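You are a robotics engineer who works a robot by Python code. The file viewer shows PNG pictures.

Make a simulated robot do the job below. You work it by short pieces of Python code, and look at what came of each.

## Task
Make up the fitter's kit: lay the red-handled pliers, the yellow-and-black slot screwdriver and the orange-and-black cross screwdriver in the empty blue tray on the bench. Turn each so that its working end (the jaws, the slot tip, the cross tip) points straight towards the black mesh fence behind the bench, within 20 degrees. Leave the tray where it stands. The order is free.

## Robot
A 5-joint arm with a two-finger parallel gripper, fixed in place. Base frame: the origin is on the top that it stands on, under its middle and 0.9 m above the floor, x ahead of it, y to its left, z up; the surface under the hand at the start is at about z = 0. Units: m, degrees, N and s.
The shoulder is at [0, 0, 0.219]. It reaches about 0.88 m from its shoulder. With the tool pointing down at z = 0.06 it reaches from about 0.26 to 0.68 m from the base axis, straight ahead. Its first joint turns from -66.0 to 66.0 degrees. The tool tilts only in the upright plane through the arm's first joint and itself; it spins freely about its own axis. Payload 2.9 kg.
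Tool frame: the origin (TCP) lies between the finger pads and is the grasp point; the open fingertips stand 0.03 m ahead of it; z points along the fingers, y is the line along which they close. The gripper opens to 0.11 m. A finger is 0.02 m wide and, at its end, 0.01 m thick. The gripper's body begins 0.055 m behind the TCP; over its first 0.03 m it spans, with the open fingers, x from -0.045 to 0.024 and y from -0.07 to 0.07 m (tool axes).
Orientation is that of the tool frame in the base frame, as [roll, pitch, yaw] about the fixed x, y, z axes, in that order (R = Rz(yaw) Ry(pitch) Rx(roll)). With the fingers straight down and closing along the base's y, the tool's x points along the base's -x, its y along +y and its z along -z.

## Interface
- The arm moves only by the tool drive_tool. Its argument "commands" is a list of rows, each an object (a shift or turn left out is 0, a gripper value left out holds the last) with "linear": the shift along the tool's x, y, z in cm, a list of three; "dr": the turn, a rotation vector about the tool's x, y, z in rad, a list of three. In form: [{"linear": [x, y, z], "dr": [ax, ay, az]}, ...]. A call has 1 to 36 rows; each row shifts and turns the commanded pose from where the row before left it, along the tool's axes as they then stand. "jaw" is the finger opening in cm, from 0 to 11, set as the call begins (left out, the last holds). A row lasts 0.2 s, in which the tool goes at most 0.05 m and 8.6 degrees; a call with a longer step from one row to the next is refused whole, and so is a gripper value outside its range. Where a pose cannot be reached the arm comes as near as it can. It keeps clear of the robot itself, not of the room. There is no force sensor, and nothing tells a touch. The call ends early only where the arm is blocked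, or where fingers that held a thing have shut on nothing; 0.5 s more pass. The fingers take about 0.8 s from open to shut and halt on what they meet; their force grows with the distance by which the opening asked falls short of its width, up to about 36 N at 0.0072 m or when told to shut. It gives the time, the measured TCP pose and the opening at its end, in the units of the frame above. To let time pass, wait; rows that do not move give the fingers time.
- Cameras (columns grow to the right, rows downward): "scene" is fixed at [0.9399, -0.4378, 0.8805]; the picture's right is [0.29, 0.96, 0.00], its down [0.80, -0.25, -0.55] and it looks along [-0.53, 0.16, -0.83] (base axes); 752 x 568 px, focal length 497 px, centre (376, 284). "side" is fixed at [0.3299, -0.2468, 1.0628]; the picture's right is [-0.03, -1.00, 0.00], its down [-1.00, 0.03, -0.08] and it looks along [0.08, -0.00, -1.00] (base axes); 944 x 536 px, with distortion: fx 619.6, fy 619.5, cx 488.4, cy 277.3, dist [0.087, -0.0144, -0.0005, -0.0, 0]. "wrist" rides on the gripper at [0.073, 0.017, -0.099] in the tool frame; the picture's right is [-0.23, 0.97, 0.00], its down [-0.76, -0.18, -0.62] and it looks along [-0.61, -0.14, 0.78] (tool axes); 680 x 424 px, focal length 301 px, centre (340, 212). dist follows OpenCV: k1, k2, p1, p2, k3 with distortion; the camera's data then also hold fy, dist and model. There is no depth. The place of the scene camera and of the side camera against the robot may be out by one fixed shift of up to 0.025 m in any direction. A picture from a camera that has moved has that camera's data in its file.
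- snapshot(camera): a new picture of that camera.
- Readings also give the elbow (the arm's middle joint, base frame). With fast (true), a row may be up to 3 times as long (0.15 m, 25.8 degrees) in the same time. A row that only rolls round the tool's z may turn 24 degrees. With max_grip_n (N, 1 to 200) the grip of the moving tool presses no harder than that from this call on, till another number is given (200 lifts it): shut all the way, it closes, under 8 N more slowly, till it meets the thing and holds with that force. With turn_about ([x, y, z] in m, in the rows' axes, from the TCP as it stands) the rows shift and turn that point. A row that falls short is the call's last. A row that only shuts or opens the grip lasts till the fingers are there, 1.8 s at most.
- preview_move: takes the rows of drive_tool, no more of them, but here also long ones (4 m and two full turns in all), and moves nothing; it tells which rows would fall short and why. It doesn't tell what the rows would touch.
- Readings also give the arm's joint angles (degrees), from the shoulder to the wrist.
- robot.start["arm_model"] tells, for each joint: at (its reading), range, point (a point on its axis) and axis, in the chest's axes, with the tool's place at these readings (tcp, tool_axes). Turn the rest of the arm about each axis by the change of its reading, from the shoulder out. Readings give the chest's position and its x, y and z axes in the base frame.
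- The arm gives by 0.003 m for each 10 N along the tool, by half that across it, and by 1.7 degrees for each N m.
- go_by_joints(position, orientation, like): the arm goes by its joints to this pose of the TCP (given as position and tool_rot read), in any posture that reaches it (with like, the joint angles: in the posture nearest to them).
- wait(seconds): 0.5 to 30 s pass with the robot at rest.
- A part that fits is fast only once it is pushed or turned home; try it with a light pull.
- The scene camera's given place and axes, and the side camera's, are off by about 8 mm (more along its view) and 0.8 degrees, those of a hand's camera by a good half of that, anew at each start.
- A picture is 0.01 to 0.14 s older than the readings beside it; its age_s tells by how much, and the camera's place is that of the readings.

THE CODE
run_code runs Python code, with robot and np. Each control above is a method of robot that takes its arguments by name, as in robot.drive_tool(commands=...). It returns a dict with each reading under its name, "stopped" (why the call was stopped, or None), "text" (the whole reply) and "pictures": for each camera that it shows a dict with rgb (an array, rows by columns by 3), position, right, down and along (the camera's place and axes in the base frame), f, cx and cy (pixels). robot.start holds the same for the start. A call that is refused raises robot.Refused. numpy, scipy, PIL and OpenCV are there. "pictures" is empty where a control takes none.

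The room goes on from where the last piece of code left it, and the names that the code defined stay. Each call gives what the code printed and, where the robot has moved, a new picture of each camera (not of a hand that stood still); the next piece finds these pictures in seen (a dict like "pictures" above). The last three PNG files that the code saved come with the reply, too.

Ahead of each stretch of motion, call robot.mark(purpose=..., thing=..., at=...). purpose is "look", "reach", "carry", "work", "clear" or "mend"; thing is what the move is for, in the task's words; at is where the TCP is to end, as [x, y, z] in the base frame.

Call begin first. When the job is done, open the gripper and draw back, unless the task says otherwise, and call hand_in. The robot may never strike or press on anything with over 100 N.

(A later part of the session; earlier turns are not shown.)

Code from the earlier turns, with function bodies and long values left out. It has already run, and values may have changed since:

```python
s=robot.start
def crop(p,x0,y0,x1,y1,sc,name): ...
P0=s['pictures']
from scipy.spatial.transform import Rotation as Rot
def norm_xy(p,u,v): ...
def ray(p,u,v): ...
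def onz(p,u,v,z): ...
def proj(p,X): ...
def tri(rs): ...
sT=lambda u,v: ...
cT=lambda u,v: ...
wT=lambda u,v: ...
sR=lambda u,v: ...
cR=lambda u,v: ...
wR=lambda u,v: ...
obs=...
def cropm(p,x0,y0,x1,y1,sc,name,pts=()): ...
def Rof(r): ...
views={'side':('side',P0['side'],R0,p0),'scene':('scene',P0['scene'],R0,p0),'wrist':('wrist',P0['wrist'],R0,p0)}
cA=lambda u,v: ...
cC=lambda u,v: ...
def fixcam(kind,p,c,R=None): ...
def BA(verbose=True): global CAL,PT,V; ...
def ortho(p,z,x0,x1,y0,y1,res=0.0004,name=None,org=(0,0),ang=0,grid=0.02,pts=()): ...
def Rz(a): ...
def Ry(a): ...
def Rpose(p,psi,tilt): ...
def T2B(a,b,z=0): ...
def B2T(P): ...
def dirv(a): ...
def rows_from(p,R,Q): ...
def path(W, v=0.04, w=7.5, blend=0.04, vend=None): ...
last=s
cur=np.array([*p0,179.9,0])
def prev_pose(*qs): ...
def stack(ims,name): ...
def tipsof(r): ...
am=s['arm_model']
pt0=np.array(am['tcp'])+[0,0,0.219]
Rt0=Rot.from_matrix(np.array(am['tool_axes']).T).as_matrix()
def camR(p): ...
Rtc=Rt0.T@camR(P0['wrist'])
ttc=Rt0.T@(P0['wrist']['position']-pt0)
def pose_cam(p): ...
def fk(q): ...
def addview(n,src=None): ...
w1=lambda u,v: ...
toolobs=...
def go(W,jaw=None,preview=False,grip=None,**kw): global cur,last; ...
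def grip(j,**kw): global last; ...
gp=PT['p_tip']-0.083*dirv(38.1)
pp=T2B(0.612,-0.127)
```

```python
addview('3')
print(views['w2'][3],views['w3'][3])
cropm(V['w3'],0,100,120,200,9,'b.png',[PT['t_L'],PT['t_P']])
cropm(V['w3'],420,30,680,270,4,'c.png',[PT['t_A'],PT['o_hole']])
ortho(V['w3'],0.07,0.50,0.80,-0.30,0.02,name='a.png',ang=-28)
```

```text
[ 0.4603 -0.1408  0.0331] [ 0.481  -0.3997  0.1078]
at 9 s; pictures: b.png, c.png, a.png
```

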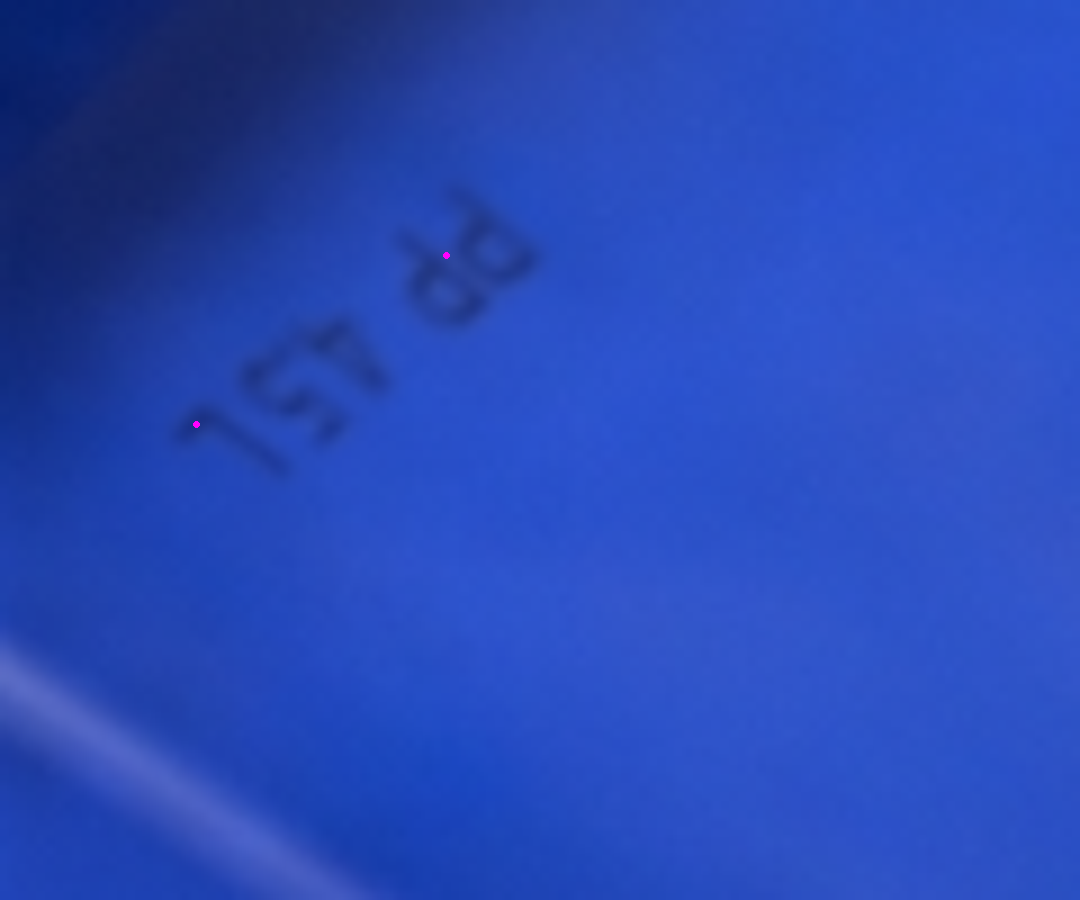

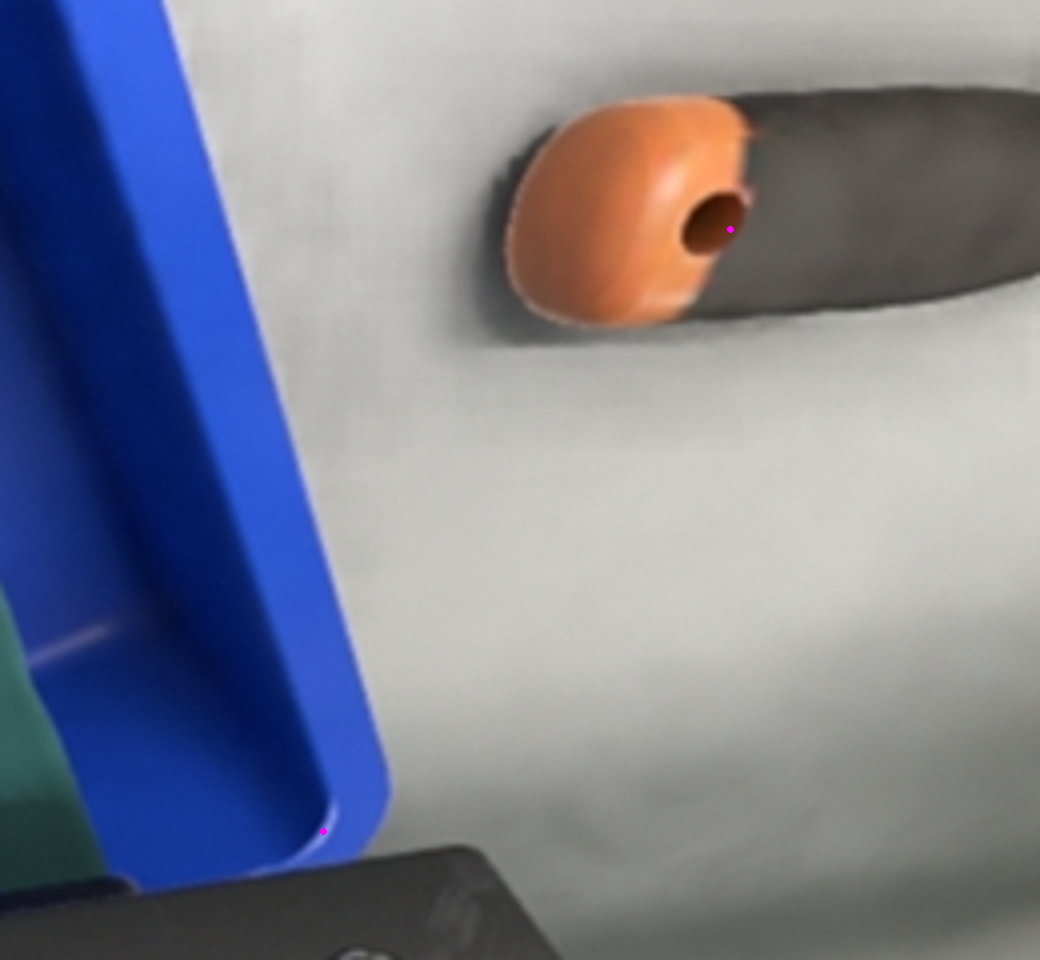

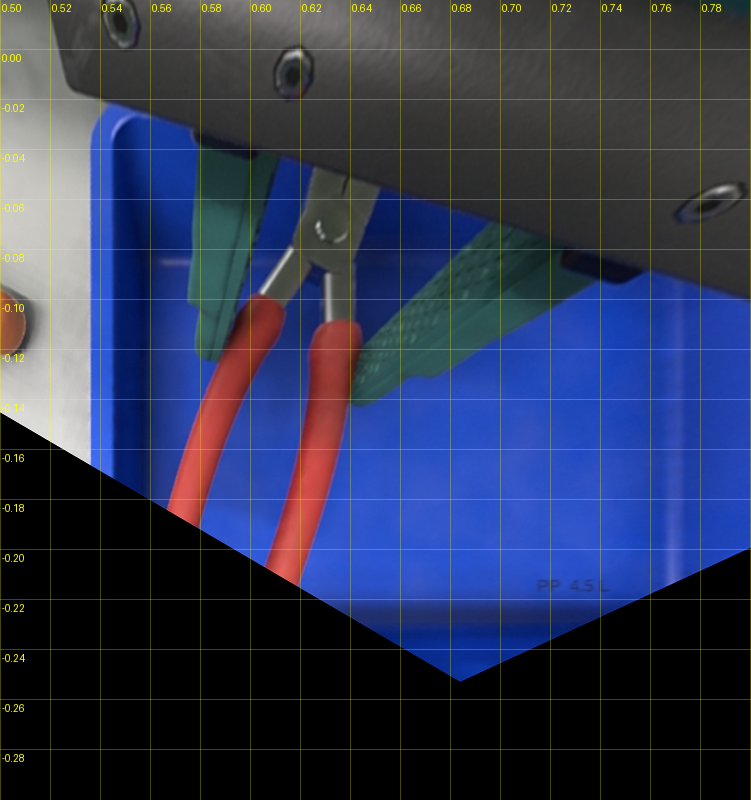

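```python
obs['t_A']['w3']=(420+320/4,30+838/4); obs['o_hole']['w3']=(420+714/4,30+223/4)
BA()
stack([ortho(V[v],0.003,0.76,0.85,-0.24,-0.21,res=0.0001,ang=-28,grid=0.01) for v in('w3','s1','c1','wrist')],'a.png')
```

```text
res o_neck scene [-1.327   0.3254]
cost 12.623308289129792
[[-0.0068 -0.0145 -0.0026]
 [ 0.0011 -0.0013  0.0022]
 [-0.0033 -0.0028  0.0003]
 [-0.0019  0.0001 -0.0026]
 [-0.0099 -0.0029  0.0068]
 [ 0.0025  0.005  -0.0038]
 [-0.0002  0.0058  0.0035]]
o_hole [ 0.3765 -0.2866  0.0303]
o_tip [ 0.2739 -0.1267  0.0041]
o_neck [ 0.3289 -0.2112  0.0132]
y_hole [ 0.1607 -0.1701  0.0306]
y_tip [ 0.2998 -0.3137  0.0061]
y_neck [ 0.2219 -0.2366  0.0126]
p_tip [ 0.5262 -0.0902  0.0119]
p_piv [ 0.4946 -0.1152  0.0133]
p_h1 [ 0.382  -0.1774  0.0068]
p_h2 [ 0.4075 -0.2092  0.0069]
t_A [ 0.4704 -0.2822  0.0693]
t_B [ 0.7553 -0.4315  0.0701]
t_C [ 0.6503 -0.6313  0.0707]
t_D [ 0.3656 -0.481   0.0702]
t_L [ 0.6229 -0.5882  0.0022]
t_P [ 0.5943 -0.5704  0.0029]
base [-0.0001 -0.0001  0.0932]
b_corner [ 0.337   0.4486 -0.0001]
card [ 0.7138 -0.6475  0.0002]
at 9 s; pictures: a.png
```

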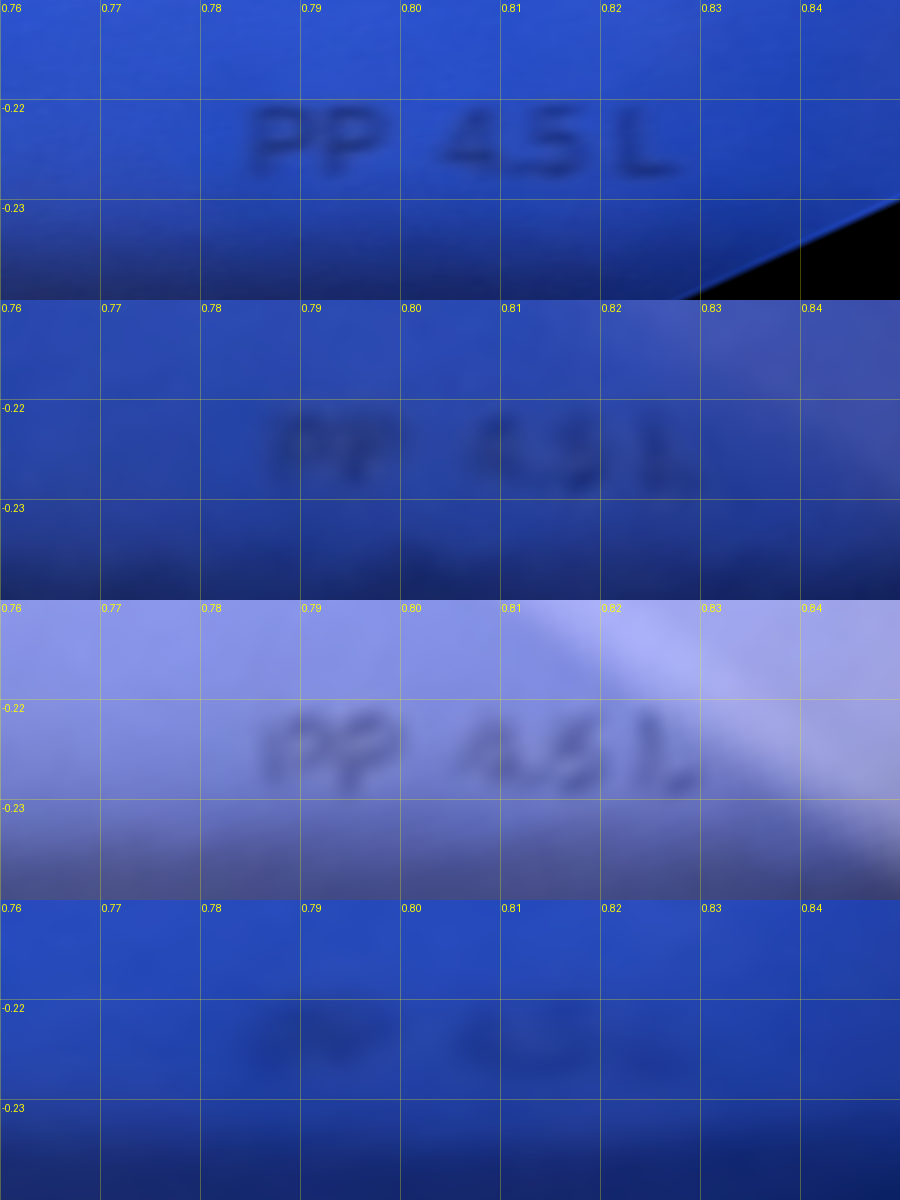

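```python
go([[pp[0]+0.0005,pp[1]-0.0003,0.035,225,0]],v=0.025)
```

```text
5 rows; aim [  0.4812  -0.3998   0.035  225.       0.    ] fk [ 0.4803 -0.4001  0.0355] read [0.4811, -0.4005, 0.036] [180.0, 0.1, -134.6] gap 0.0483 stopped None [39.8, 59.9, 0.0, 57.0, 0.0, 63.1, -85.2]
at 10 s; pictures: scene, wrist, side
```

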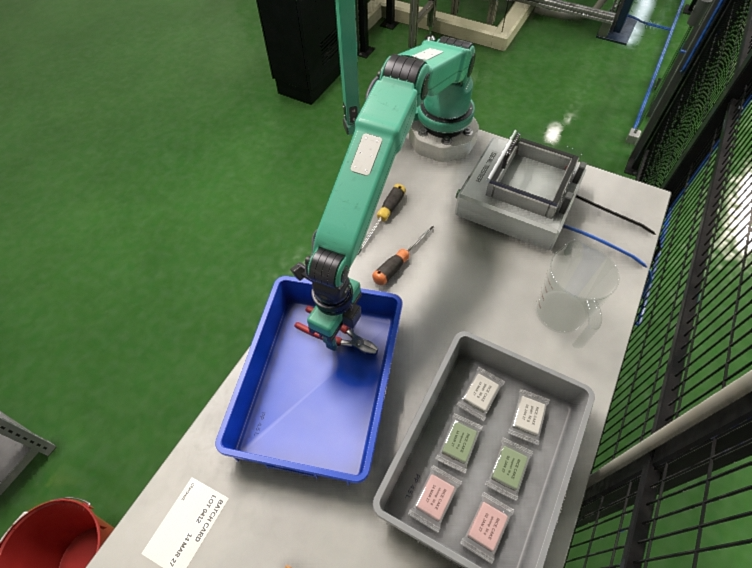

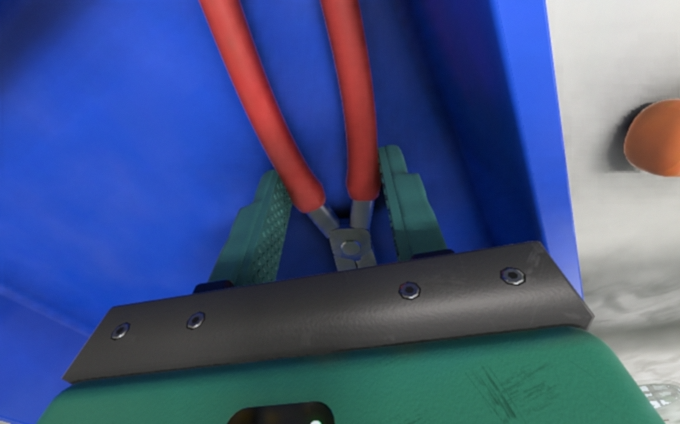

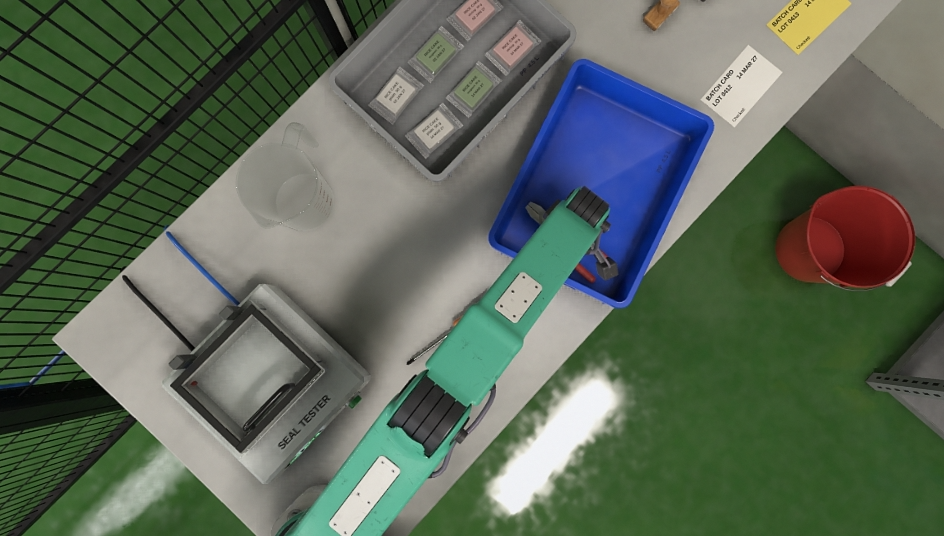

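```python
go_=PT['o_neck']-0.052*dirv(123.4)+0.001*dirv(33.4)
robot.mark(purpose='clear',thing='red-handled pliers',at=[float(pp[0]),float(pp[1]),0.0355])
grip(6.0)
robot.mark(purpose='reach',thing='orange-and-black cross screwdriver',at=[float(go_[0]),float(go_[1]),0.035])
W=[[pp[0],pp[1],0.145,225,0],[go_[0],go_[1],0.145,303.4,0],[go_[0],go_[1],0.09,303.4,0]]
go(W,blend=0.05,w=8.3)
```

```text
fk [ 0.4809 -0.4007  0.0344] read [0.4802, -0.4008, 0.0343] gap 0.0606 stopped None
15 rows; aim [  0.3584  -0.2541   0.09   303.4      0.    ] fk [ 0.3583 -0.2528  0.0885] read [0.3578, -0.2524, 0.0876] [-179.9, -0.3, -56.8] gap 0.0601 stopped None [35.2, 26.4, 0.0, 108.9, 0.0, 44.3, -158.4]
at 14 s; pictures: scene, wrist, side
```

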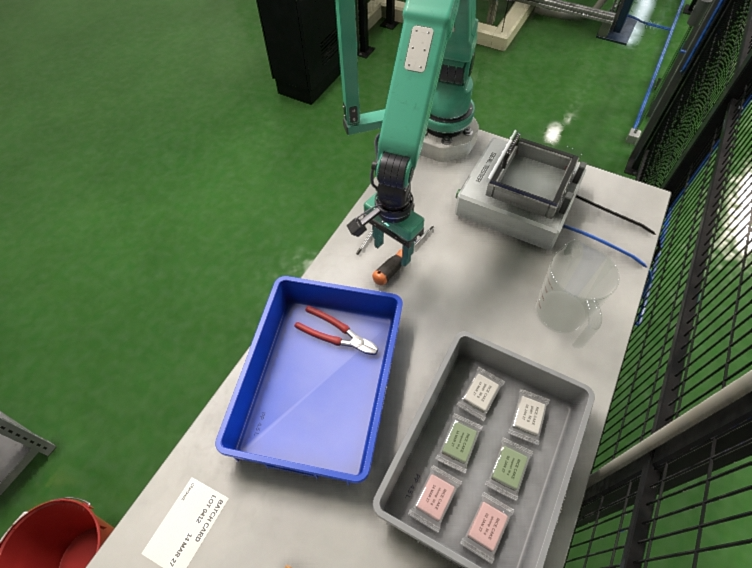

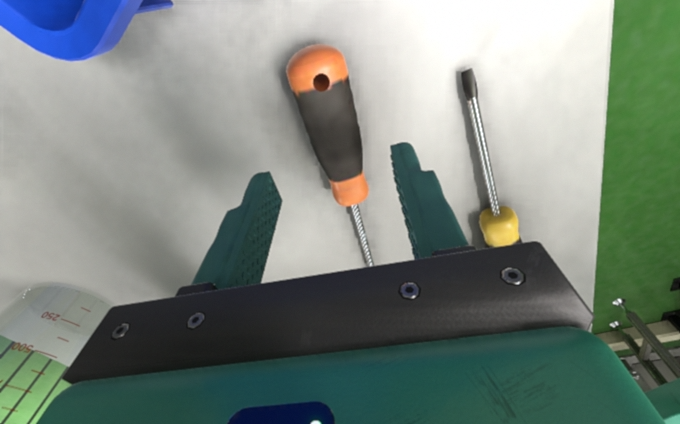

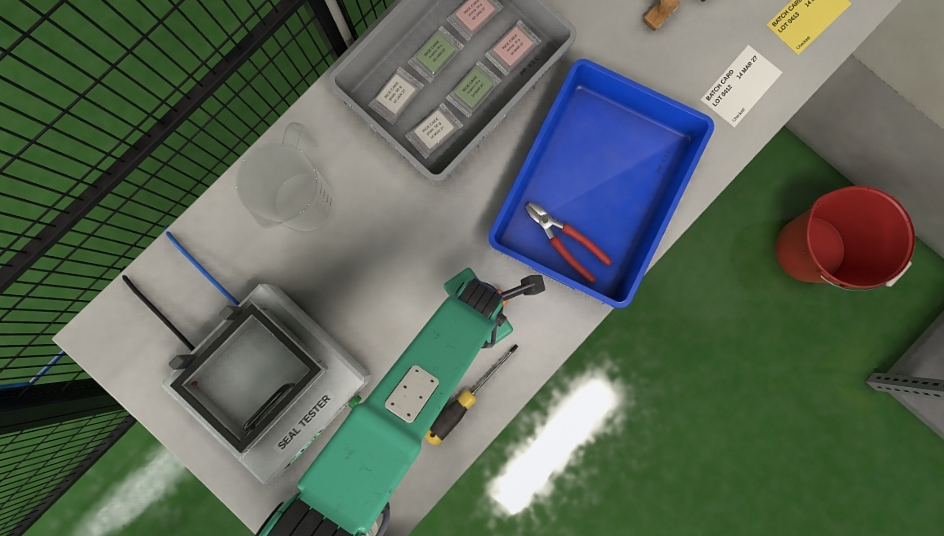

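```python
addview('4'); print(views['w4'][3])
cropm(V['w4'],270,30,540,270,4,'b.png',[PT[k] for k in('o_hole','o_neck','y_tip','y_neck')])
ortho(V['w4'],0.015,-0.12,0.10,-0.05,0.05,res=0.0002,org=PT['o_neck'][:2],ang=123.4,grid=0.01,name='a.png',pts=[go_])
ortho(V['s4'],0.010,0.52,0.90,-0.29,0.01,name='c.png',ang=-28)
```

```text
[ 0.3568 -0.2527  0.0879]
at 14 s; pictures: b.png, a.png, c.png
```

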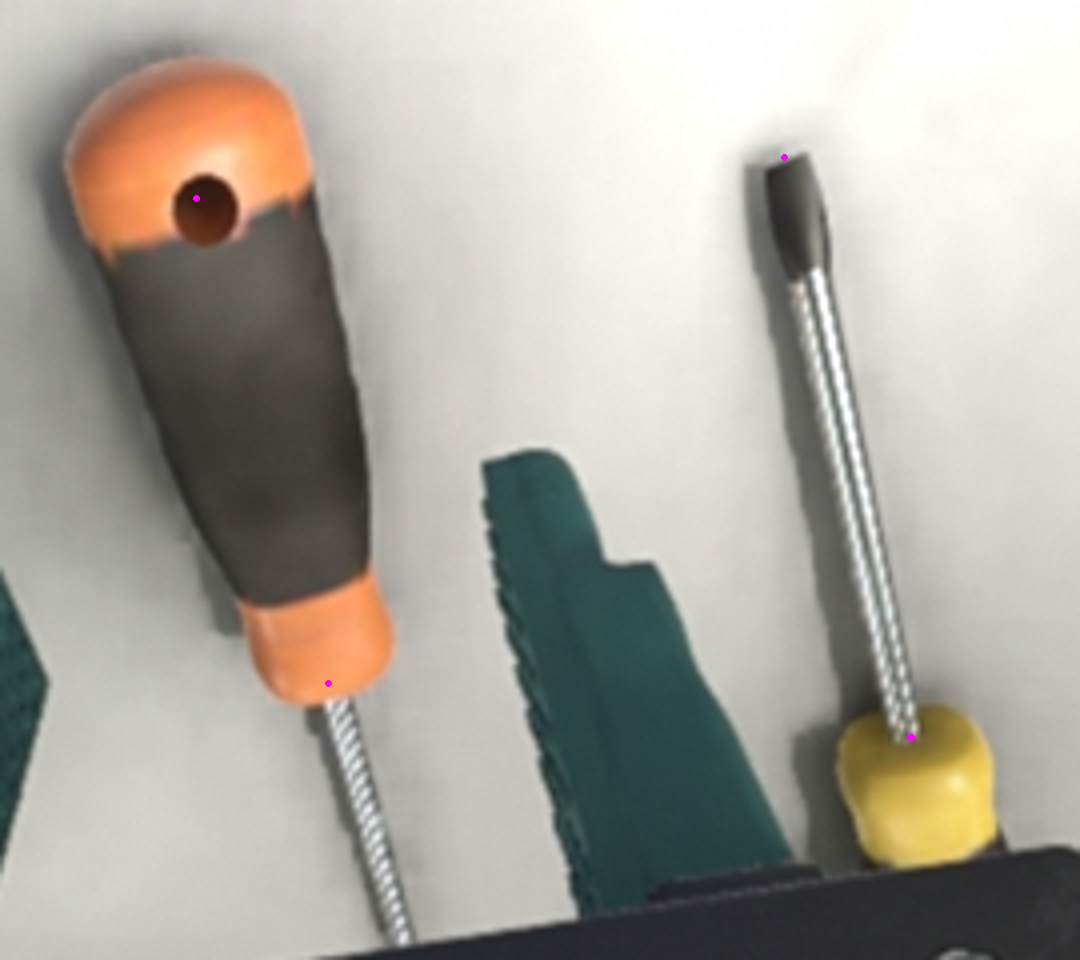

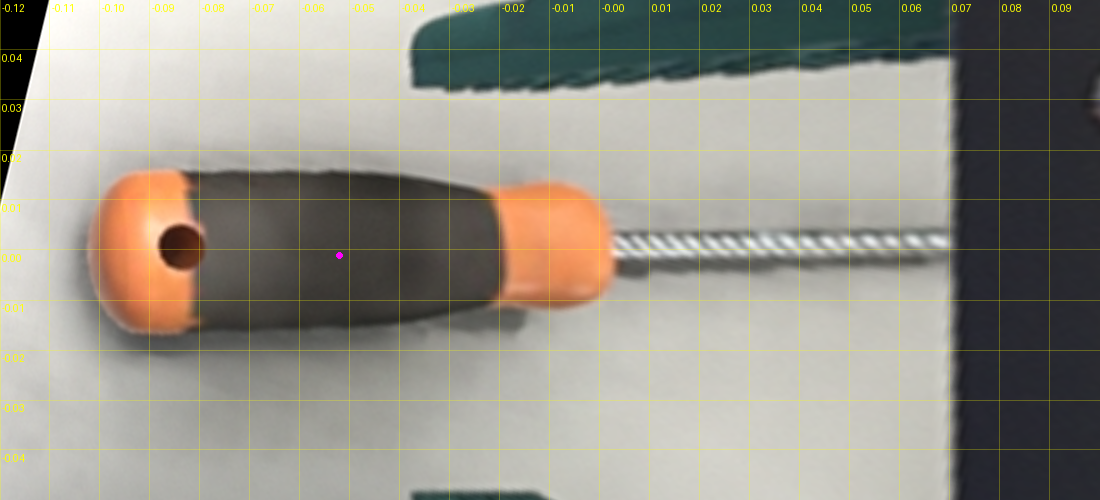

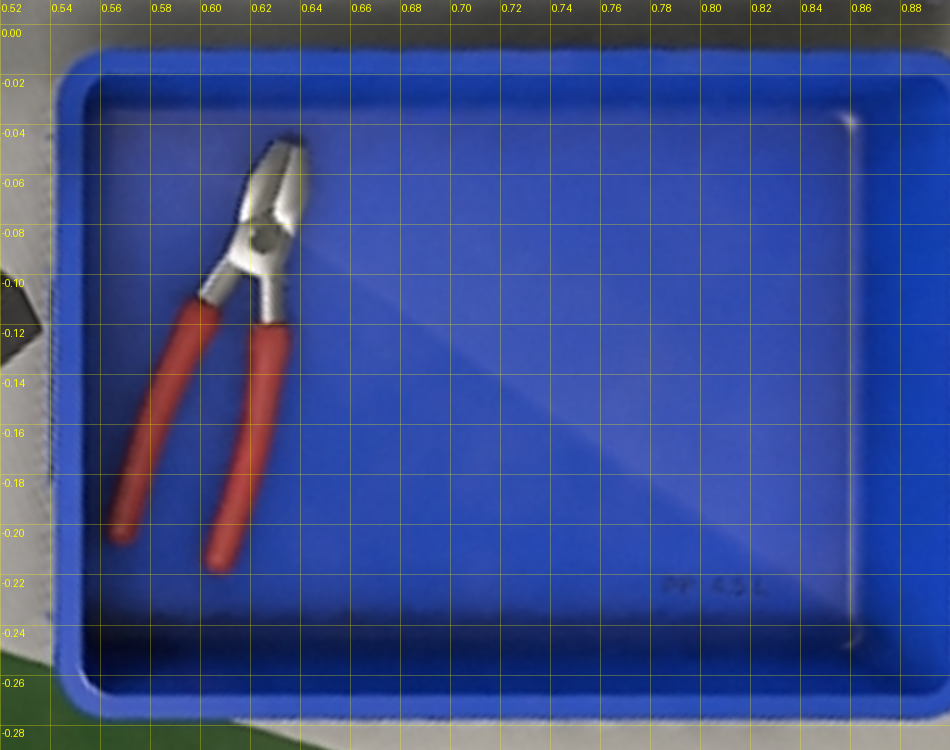

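```python
go_=PT['o_neck']-0.052*dirv(123.4)+0.0004*dirv(33.4)
go([[go_[0],go_[1],0.0355,303.8,0]],v=0.025)
if last['stopped'] is None: grip(0)
```

```text
5 rows; aim [  0.3579  -0.2544   0.0355 303.8      0.    ] fk [ 0.3577 -0.2552  0.0365] read [0.3577, -0.2551, 0.0359] [179.9, 0.1, -56.3] gap 0.0601 stopped None [35.5, 32.9, 0.0, 109.4, 0.0, 37.9, -159.2]
fk [ 0.3571 -0.2547  0.0361] read [0.3577, -0.2548, 0.0356] gap 0.0325 stopped None
at 17 s; pictures: scene, wrist, side
```

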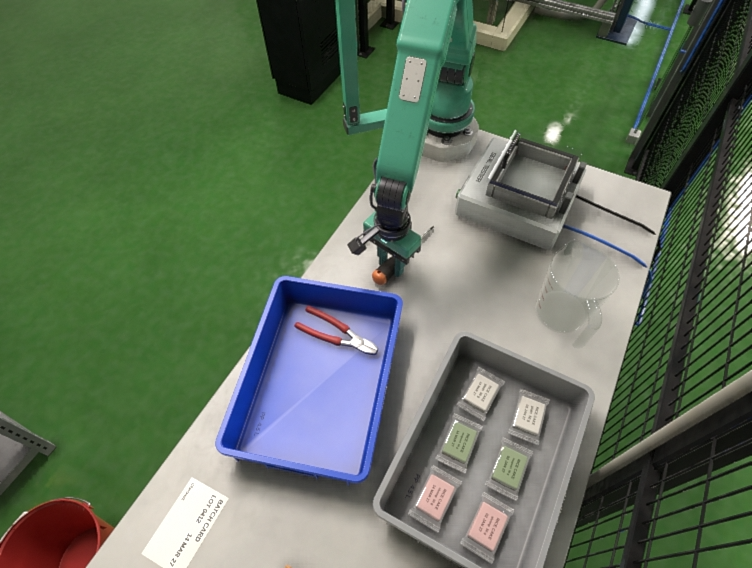

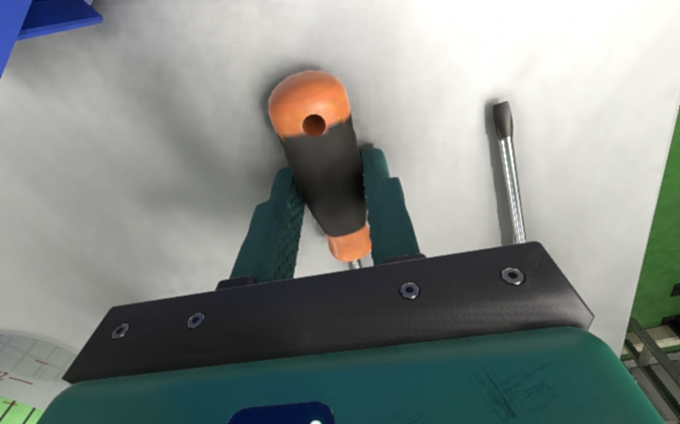

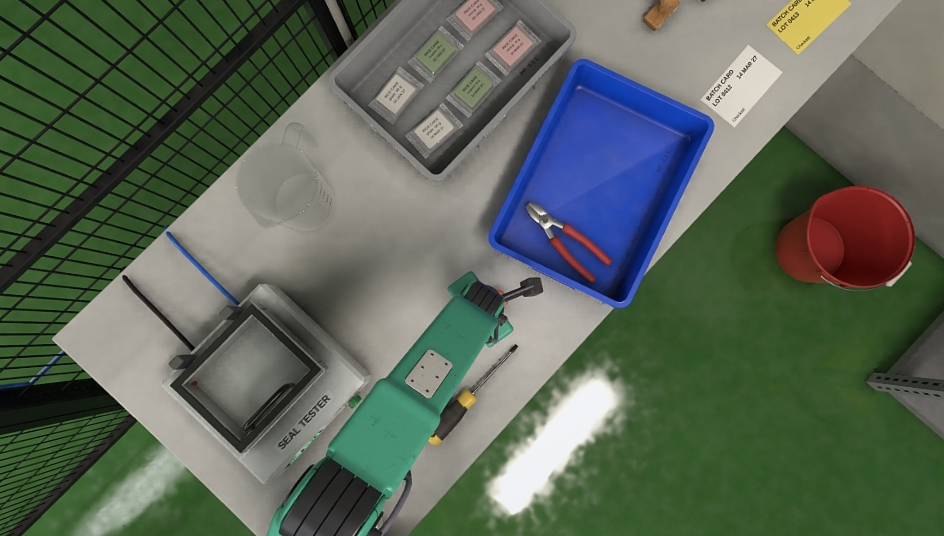

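```python
addview('5')
po=T2B(0.663,-0.188)
W=[[go_[0],go_[1],0.145,303.8,0],[po[0],po[1],0.145,222,8],[po[0],po[1],0.11,222,7.5]]
Q=go(W,preview=True,blend=0.05,w=8.2)
rows=rows_from(*fk(last['joint angles']),Q)
if 'every row' in robot.preview_move(commands=rows)['text']:
    robot.mark(purpose='carry',thing='orange-and-black cross screwdriver',at=[float(po[0]),float(po[1]),0.039])
    go(W,blend=0.05,w=8.2)
```

```text
15 rows; every row is in reach
15 rows; aim [  0.4971  -0.4773   0.11   222.       7.5   ] fk [ 0.412  -0.3409  0.146 ] read [0.4114, -0.3409, 0.1467] [-177.7, -2.0, -87.6] gap 0.0 stopped stopped in row 7: the held thing left the tool; the commanded pose is now the measured one [39.6, 33.6, 0.0, 85.4, 0.0, 57.9, -132.0]
at 19 s; pictures: scene, wrist, side
```

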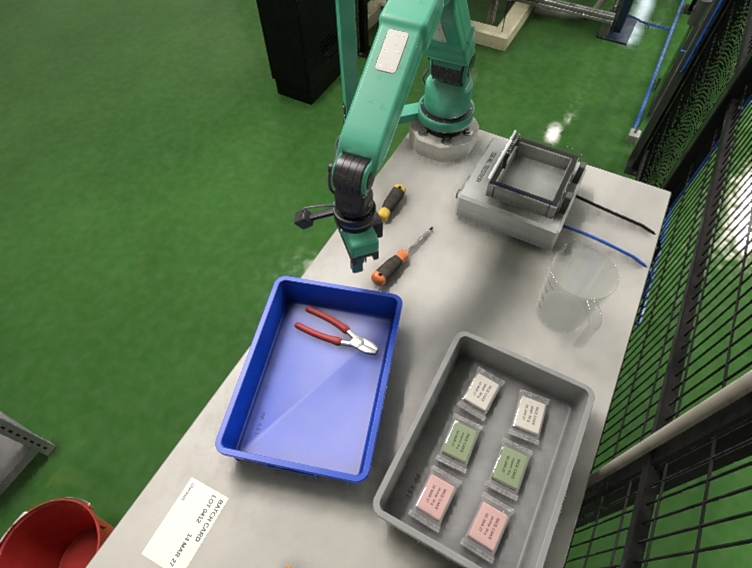

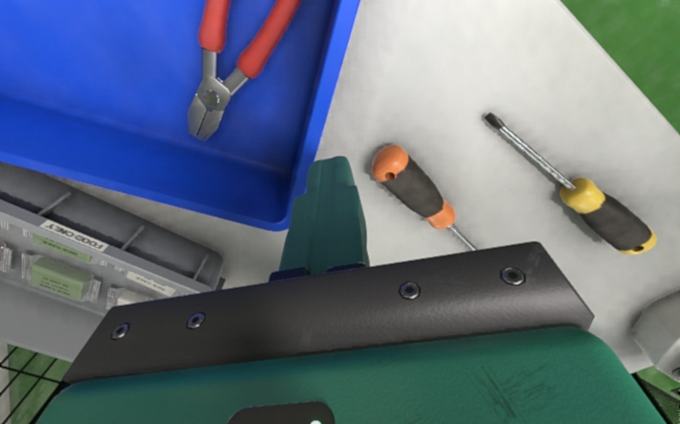

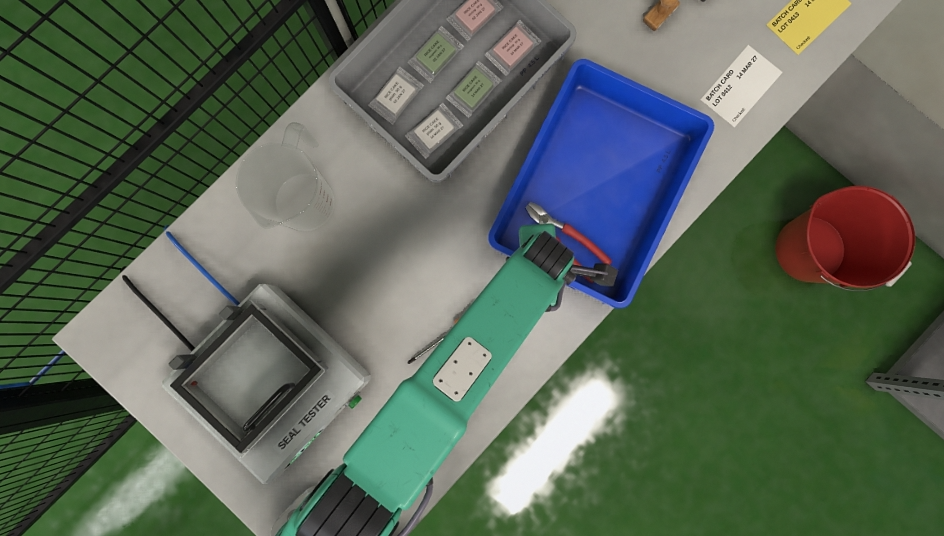

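```python
addview('6'); print(views['w5'][3],views['w6'][3])
t5,R5=views['w5'][3],views['w5'][2]
cropm(V['w5'],220,50,440,300,4,'a.png',[t5+R5@np.array([x,y,z]) for x in(-.009,.009) for y in(-.01625,.01625) for z in(.03,.021)]+[PT['o_hole']])
stack([ortho(V[v],0.015,-0.12,0.12,-0.03,0.03,res=0.0002,org=PT['o_neck'][:2],ang=123.4,grid=0.01,pts=[go_]) for v in('w4','w5','w6','c6','s6')],'b.png')
cropm(V['w6'],350,100,670,270,4,'c.png',[PT[k] for k in('o_hole','o_neck','y_tip','y_neck','y_hole')])
```

```text
[ 0.3558 -0.2539  0.0367] [ 0.412  -0.3405  0.1474]
at 19 s; pictures: a.png, b.png, c.png
```

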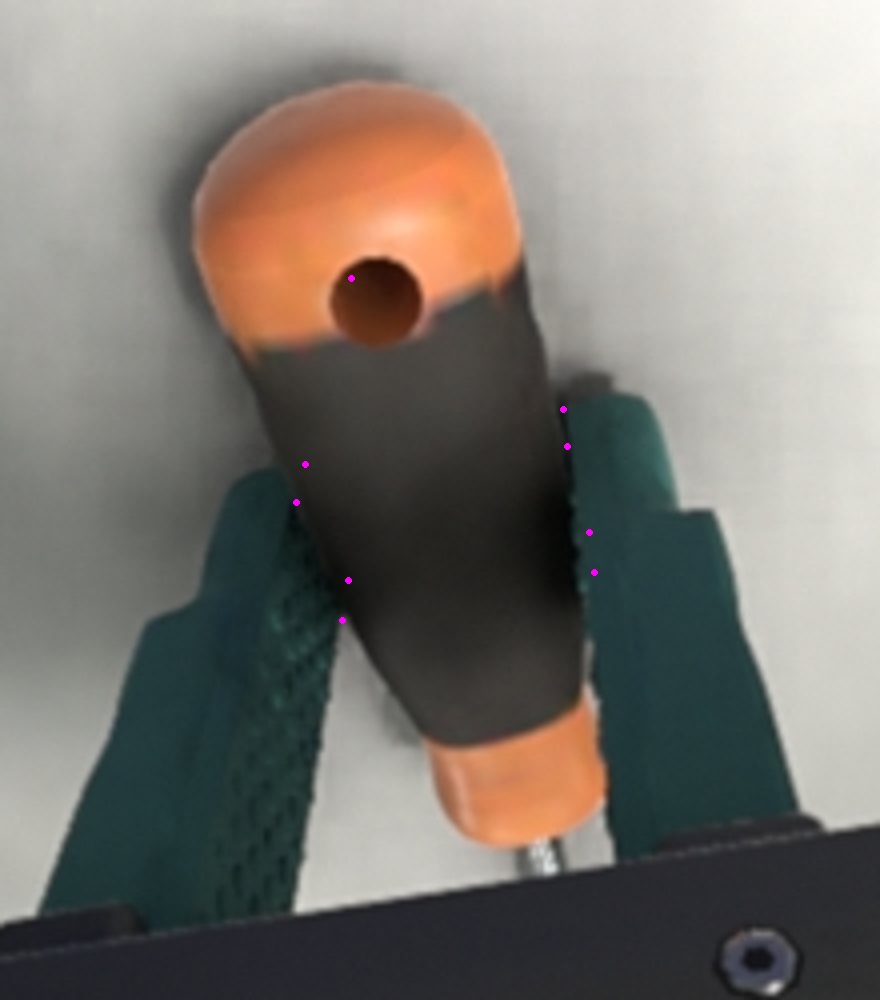

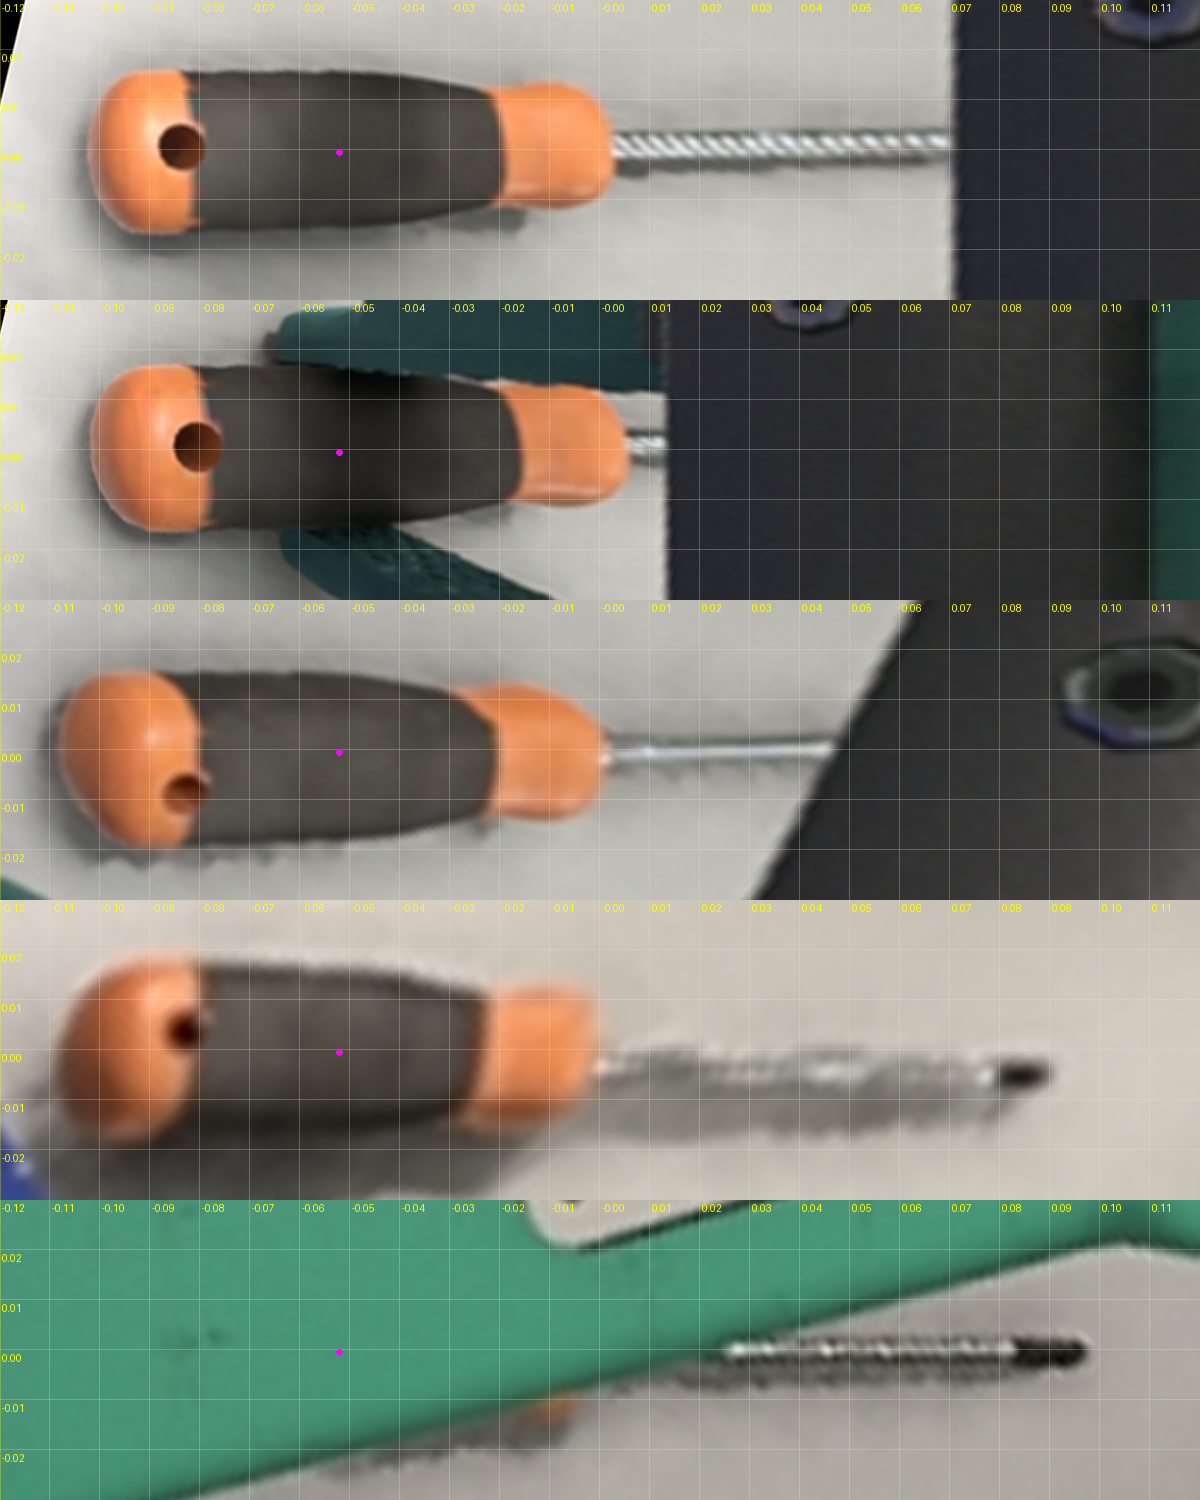

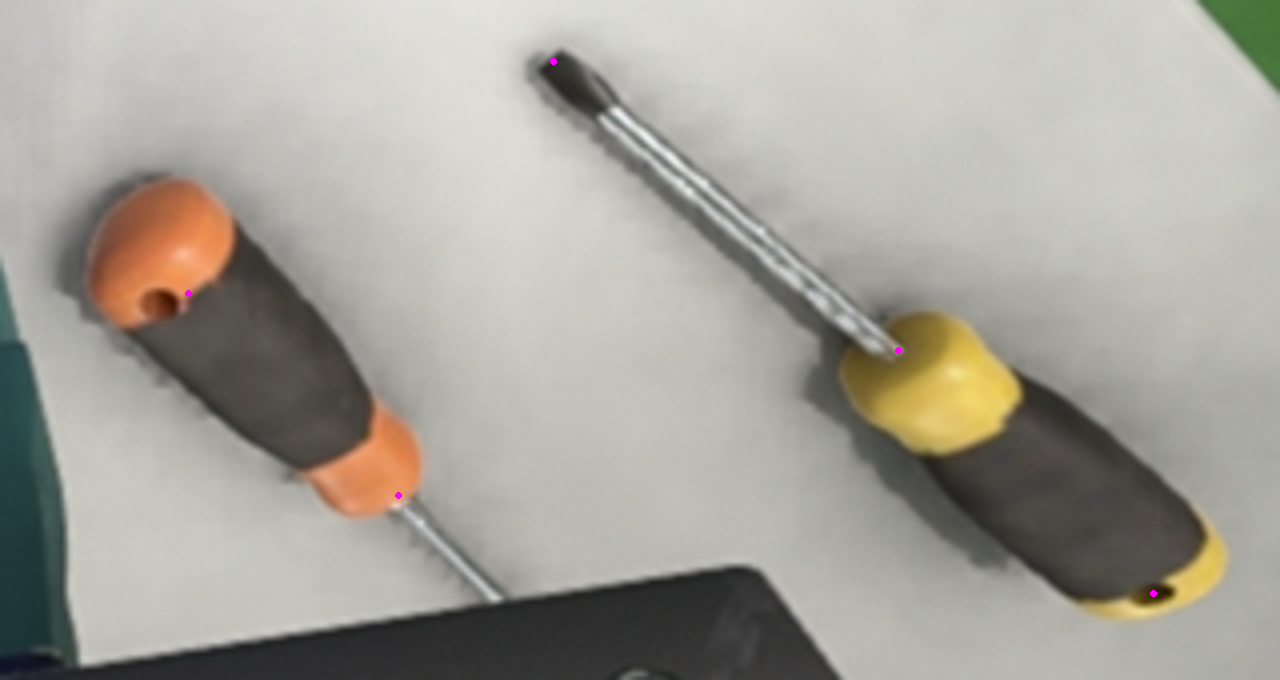

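```python
print(Q[:9])
def psitilt(p,R):
    az=np.degrees(np.arctan2(p[1],p[0])); z=Rz(-az)@R[:,2]; t=np.degrees(np.arctan2(z[0],-z[2]))
    x=Ry(t)@Rz(-az)@R[:,0]; return (np.degrees(np.arctan2(x[1],x[0]))+az)%360,t
def resync():
    global cur
    p,R=fk(last['joint angles']); cur=np.r_[p,psitilt(p,R)]
resync(); cur[:3]=(cur[:3]+views['w6'][3]+np.array(last['position']))/3; print(cur)
def go(W,jaw=None,preview=False,grip=None,**kw):
    global last,cur
    Q=path([cur]+list(W),**kw); rows=rows_from(cur[:3],Rpose(cur[:3],cur[3],cur[4]),Q)
    if preview:
        print(len(rows),'rows;',robot.preview_move(commands=rows)['text']); return Q
    a={'commands':rows}
    if jaw is not None: a['jaw']=jaw
    if grip is not None: a['max_grip_n']=grip
    last=robot.drive_tool(**a); cur=Q[-1]
    print(len(rows),'rows; aim',cur,'fk',fk(last['joint angles'])[0],'read',last['position'],last['tool_rot'],'gap',last['finger_gap'],'stopped',last['stopped'],last['joint angles'])
    if last['stopped']: resync()
neck=PT['o_neck']-0.0027*dirv(123.4)
go_=neck-0.043*dirv(123.4)+0.0003*dirv(33.4)
robot.mark(purpose='mend',thing='orange-and-black cross screwdriver',at=[float(go_[0]),float(go_[1]),0.033])
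go([[go_[0],go_[1],0.14,303.3,0],[go_[0],go_[1],0.032,303.3,0]],jaw=6.0,blend=0.05,v=0.033)
```

```text
[[  0.3572  -0.2546   0.0517 303.8      0.    ]
 [  0.3574  -0.2546   0.0828 303.8      0.    ]
 [  0.3602  -0.2585   0.1211 302.3182   0.1449]
 [  0.3732  -0.2789   0.1421 294.8155   0.8787]
 [  0.3867  -0.3005   0.145  286.8753   1.6552]
 [  0.4002  -0.3221   0.145  278.9351   2.4318]
 [  0.4137  -0.3438   0.145  270.9948   3.2083]
 [  0.4273  -0.3654   0.145  263.0546   3.9849]
 [  0.4408  -0.387    0.145  255.1144   4.7614]]
[  0.4118  -0.3407   0.1467 272.3972   3.098 ]
9 rows; aim [  0.3543  -0.2492   0.032  303.3      0.    ] fk [ 0.3529 -0.2508  0.0332] read [0.3537, -0.2513, 0.033] [-179.9, -0.1, -56.6] gap 0.0605 stopped None [35.4, 32.5, 0.0, 111.0, 0.0, 36.5, -158.7]
at 21 s; pictures: scene, wrist, side
```

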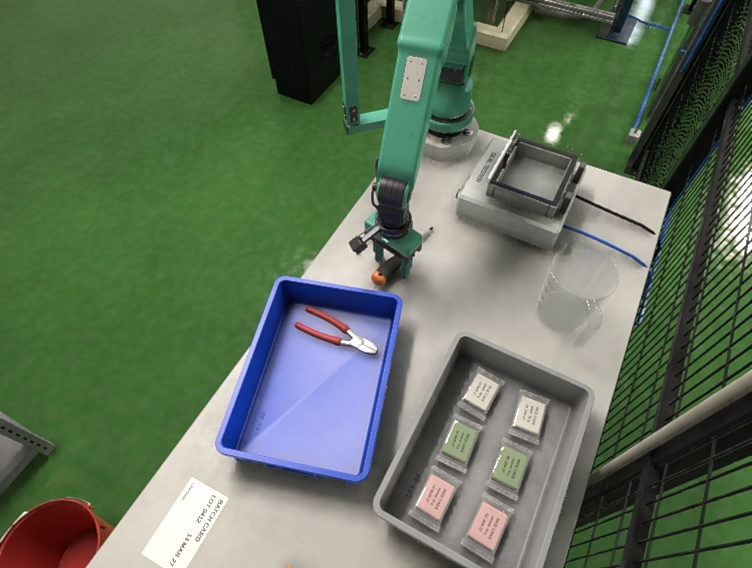

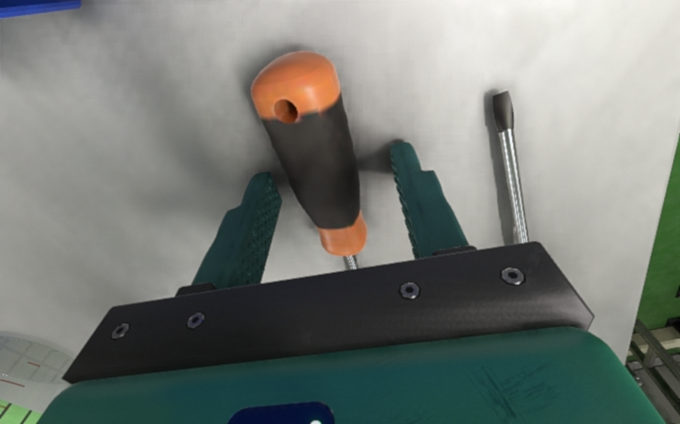

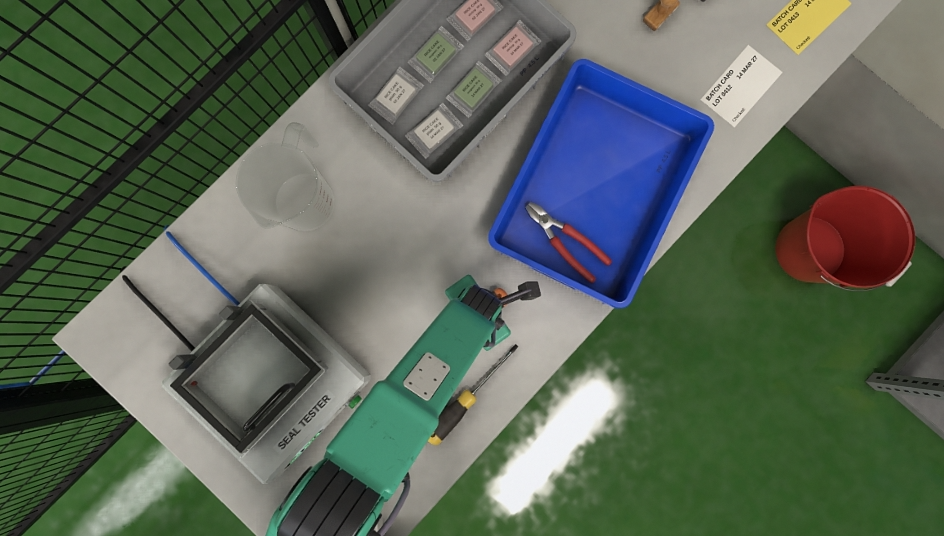

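```python
addview('7')
t0=last['clock']; grip(0); print(last['clock']-t0); print(last['text'])
```

```text
fk [ 0.3532 -0.251   0.0332] read [0.3538, -0.2511, 0.0329] gap 0.032 stopped None
0.7999999999999972
clock: 21.9
position: [0.3538, -0.2511, 0.0329]
tool_rot: [-180.0, -0.1, -56.7]
finger_gap: 0.032
joint angles: [35.4, 32.5, 0.0, 111.0, 0.0, 36.4, -158.7]
elbow: [0.168, -0.1213, 0.4888]
joints allow a turn about the tool's z of: [330.0, -10.0]
chest position: [0.0, 0.0006, 0.2184]
chest axes: [[1.0, 0.0, 0.0], [0.0, 1.0, 0.0], [0.0, 0.0, 1.0]]
at 22 s; pictures: scene, wrist, side
```

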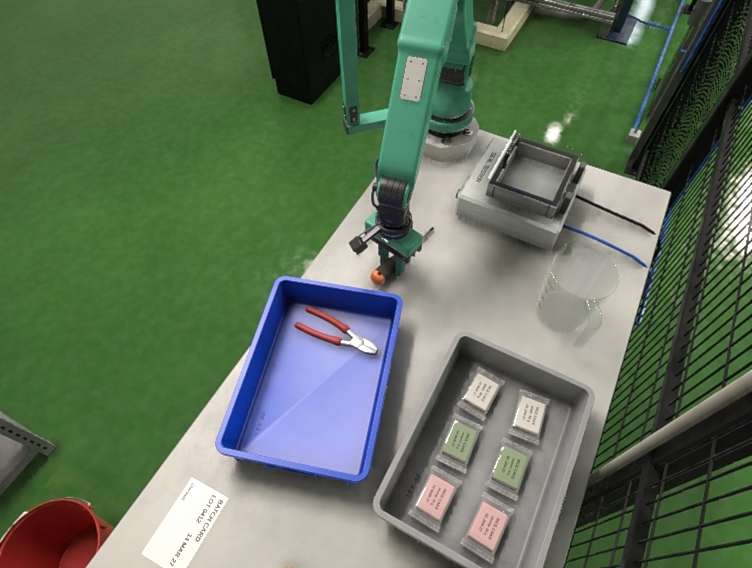

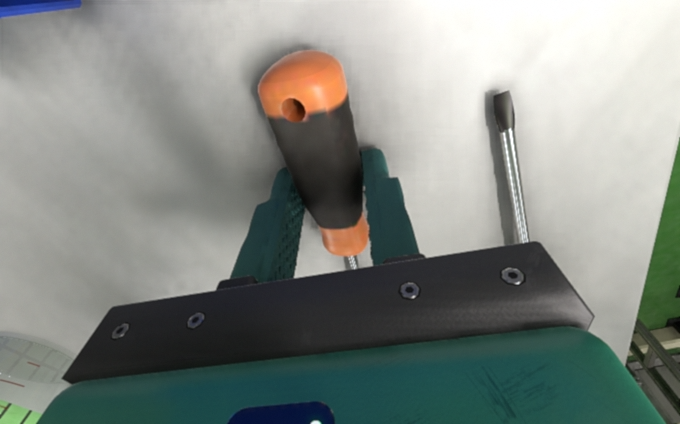

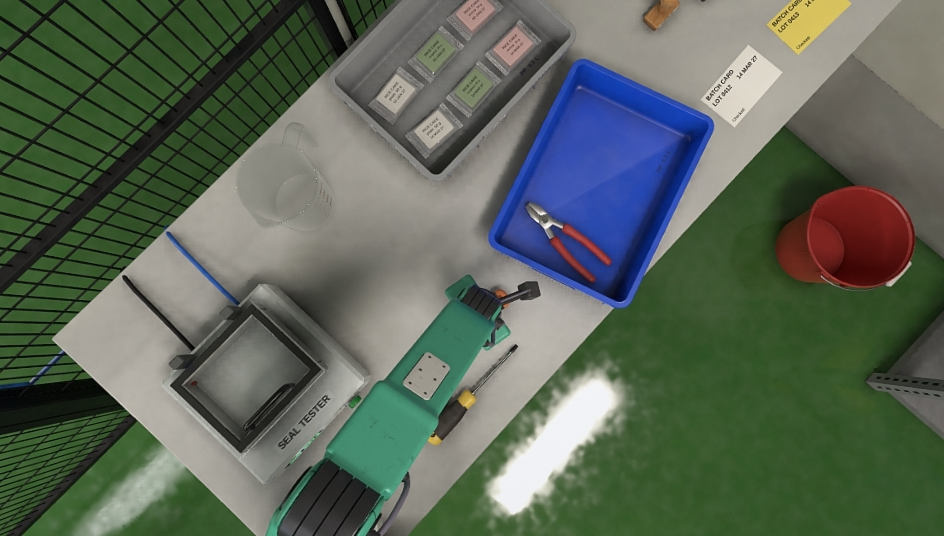

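```python
addview('8')
robot.mark(purpose='carry',thing='orange-and-black cross screwdriver',at=[float(po[0]),float(po[1]),0.037])
go([[go_[0],go_[1],0.072,303.3,0]],v=0.014,jaw=0)
```

```text
5 rows; aim [  0.3543  -0.2492   0.072  303.3      0.    ] fk [ 0.3539 -0.2487  0.0703] read [0.3536, -0.2496, 0.0705] [-179.9, -0.1, -56.7] gap 0.032 stopped None [35.1, 27.8, 0.0, 110.6, 0.0, 41.4, -158.5]
at 23 s; pictures: scene, wrist, side
```

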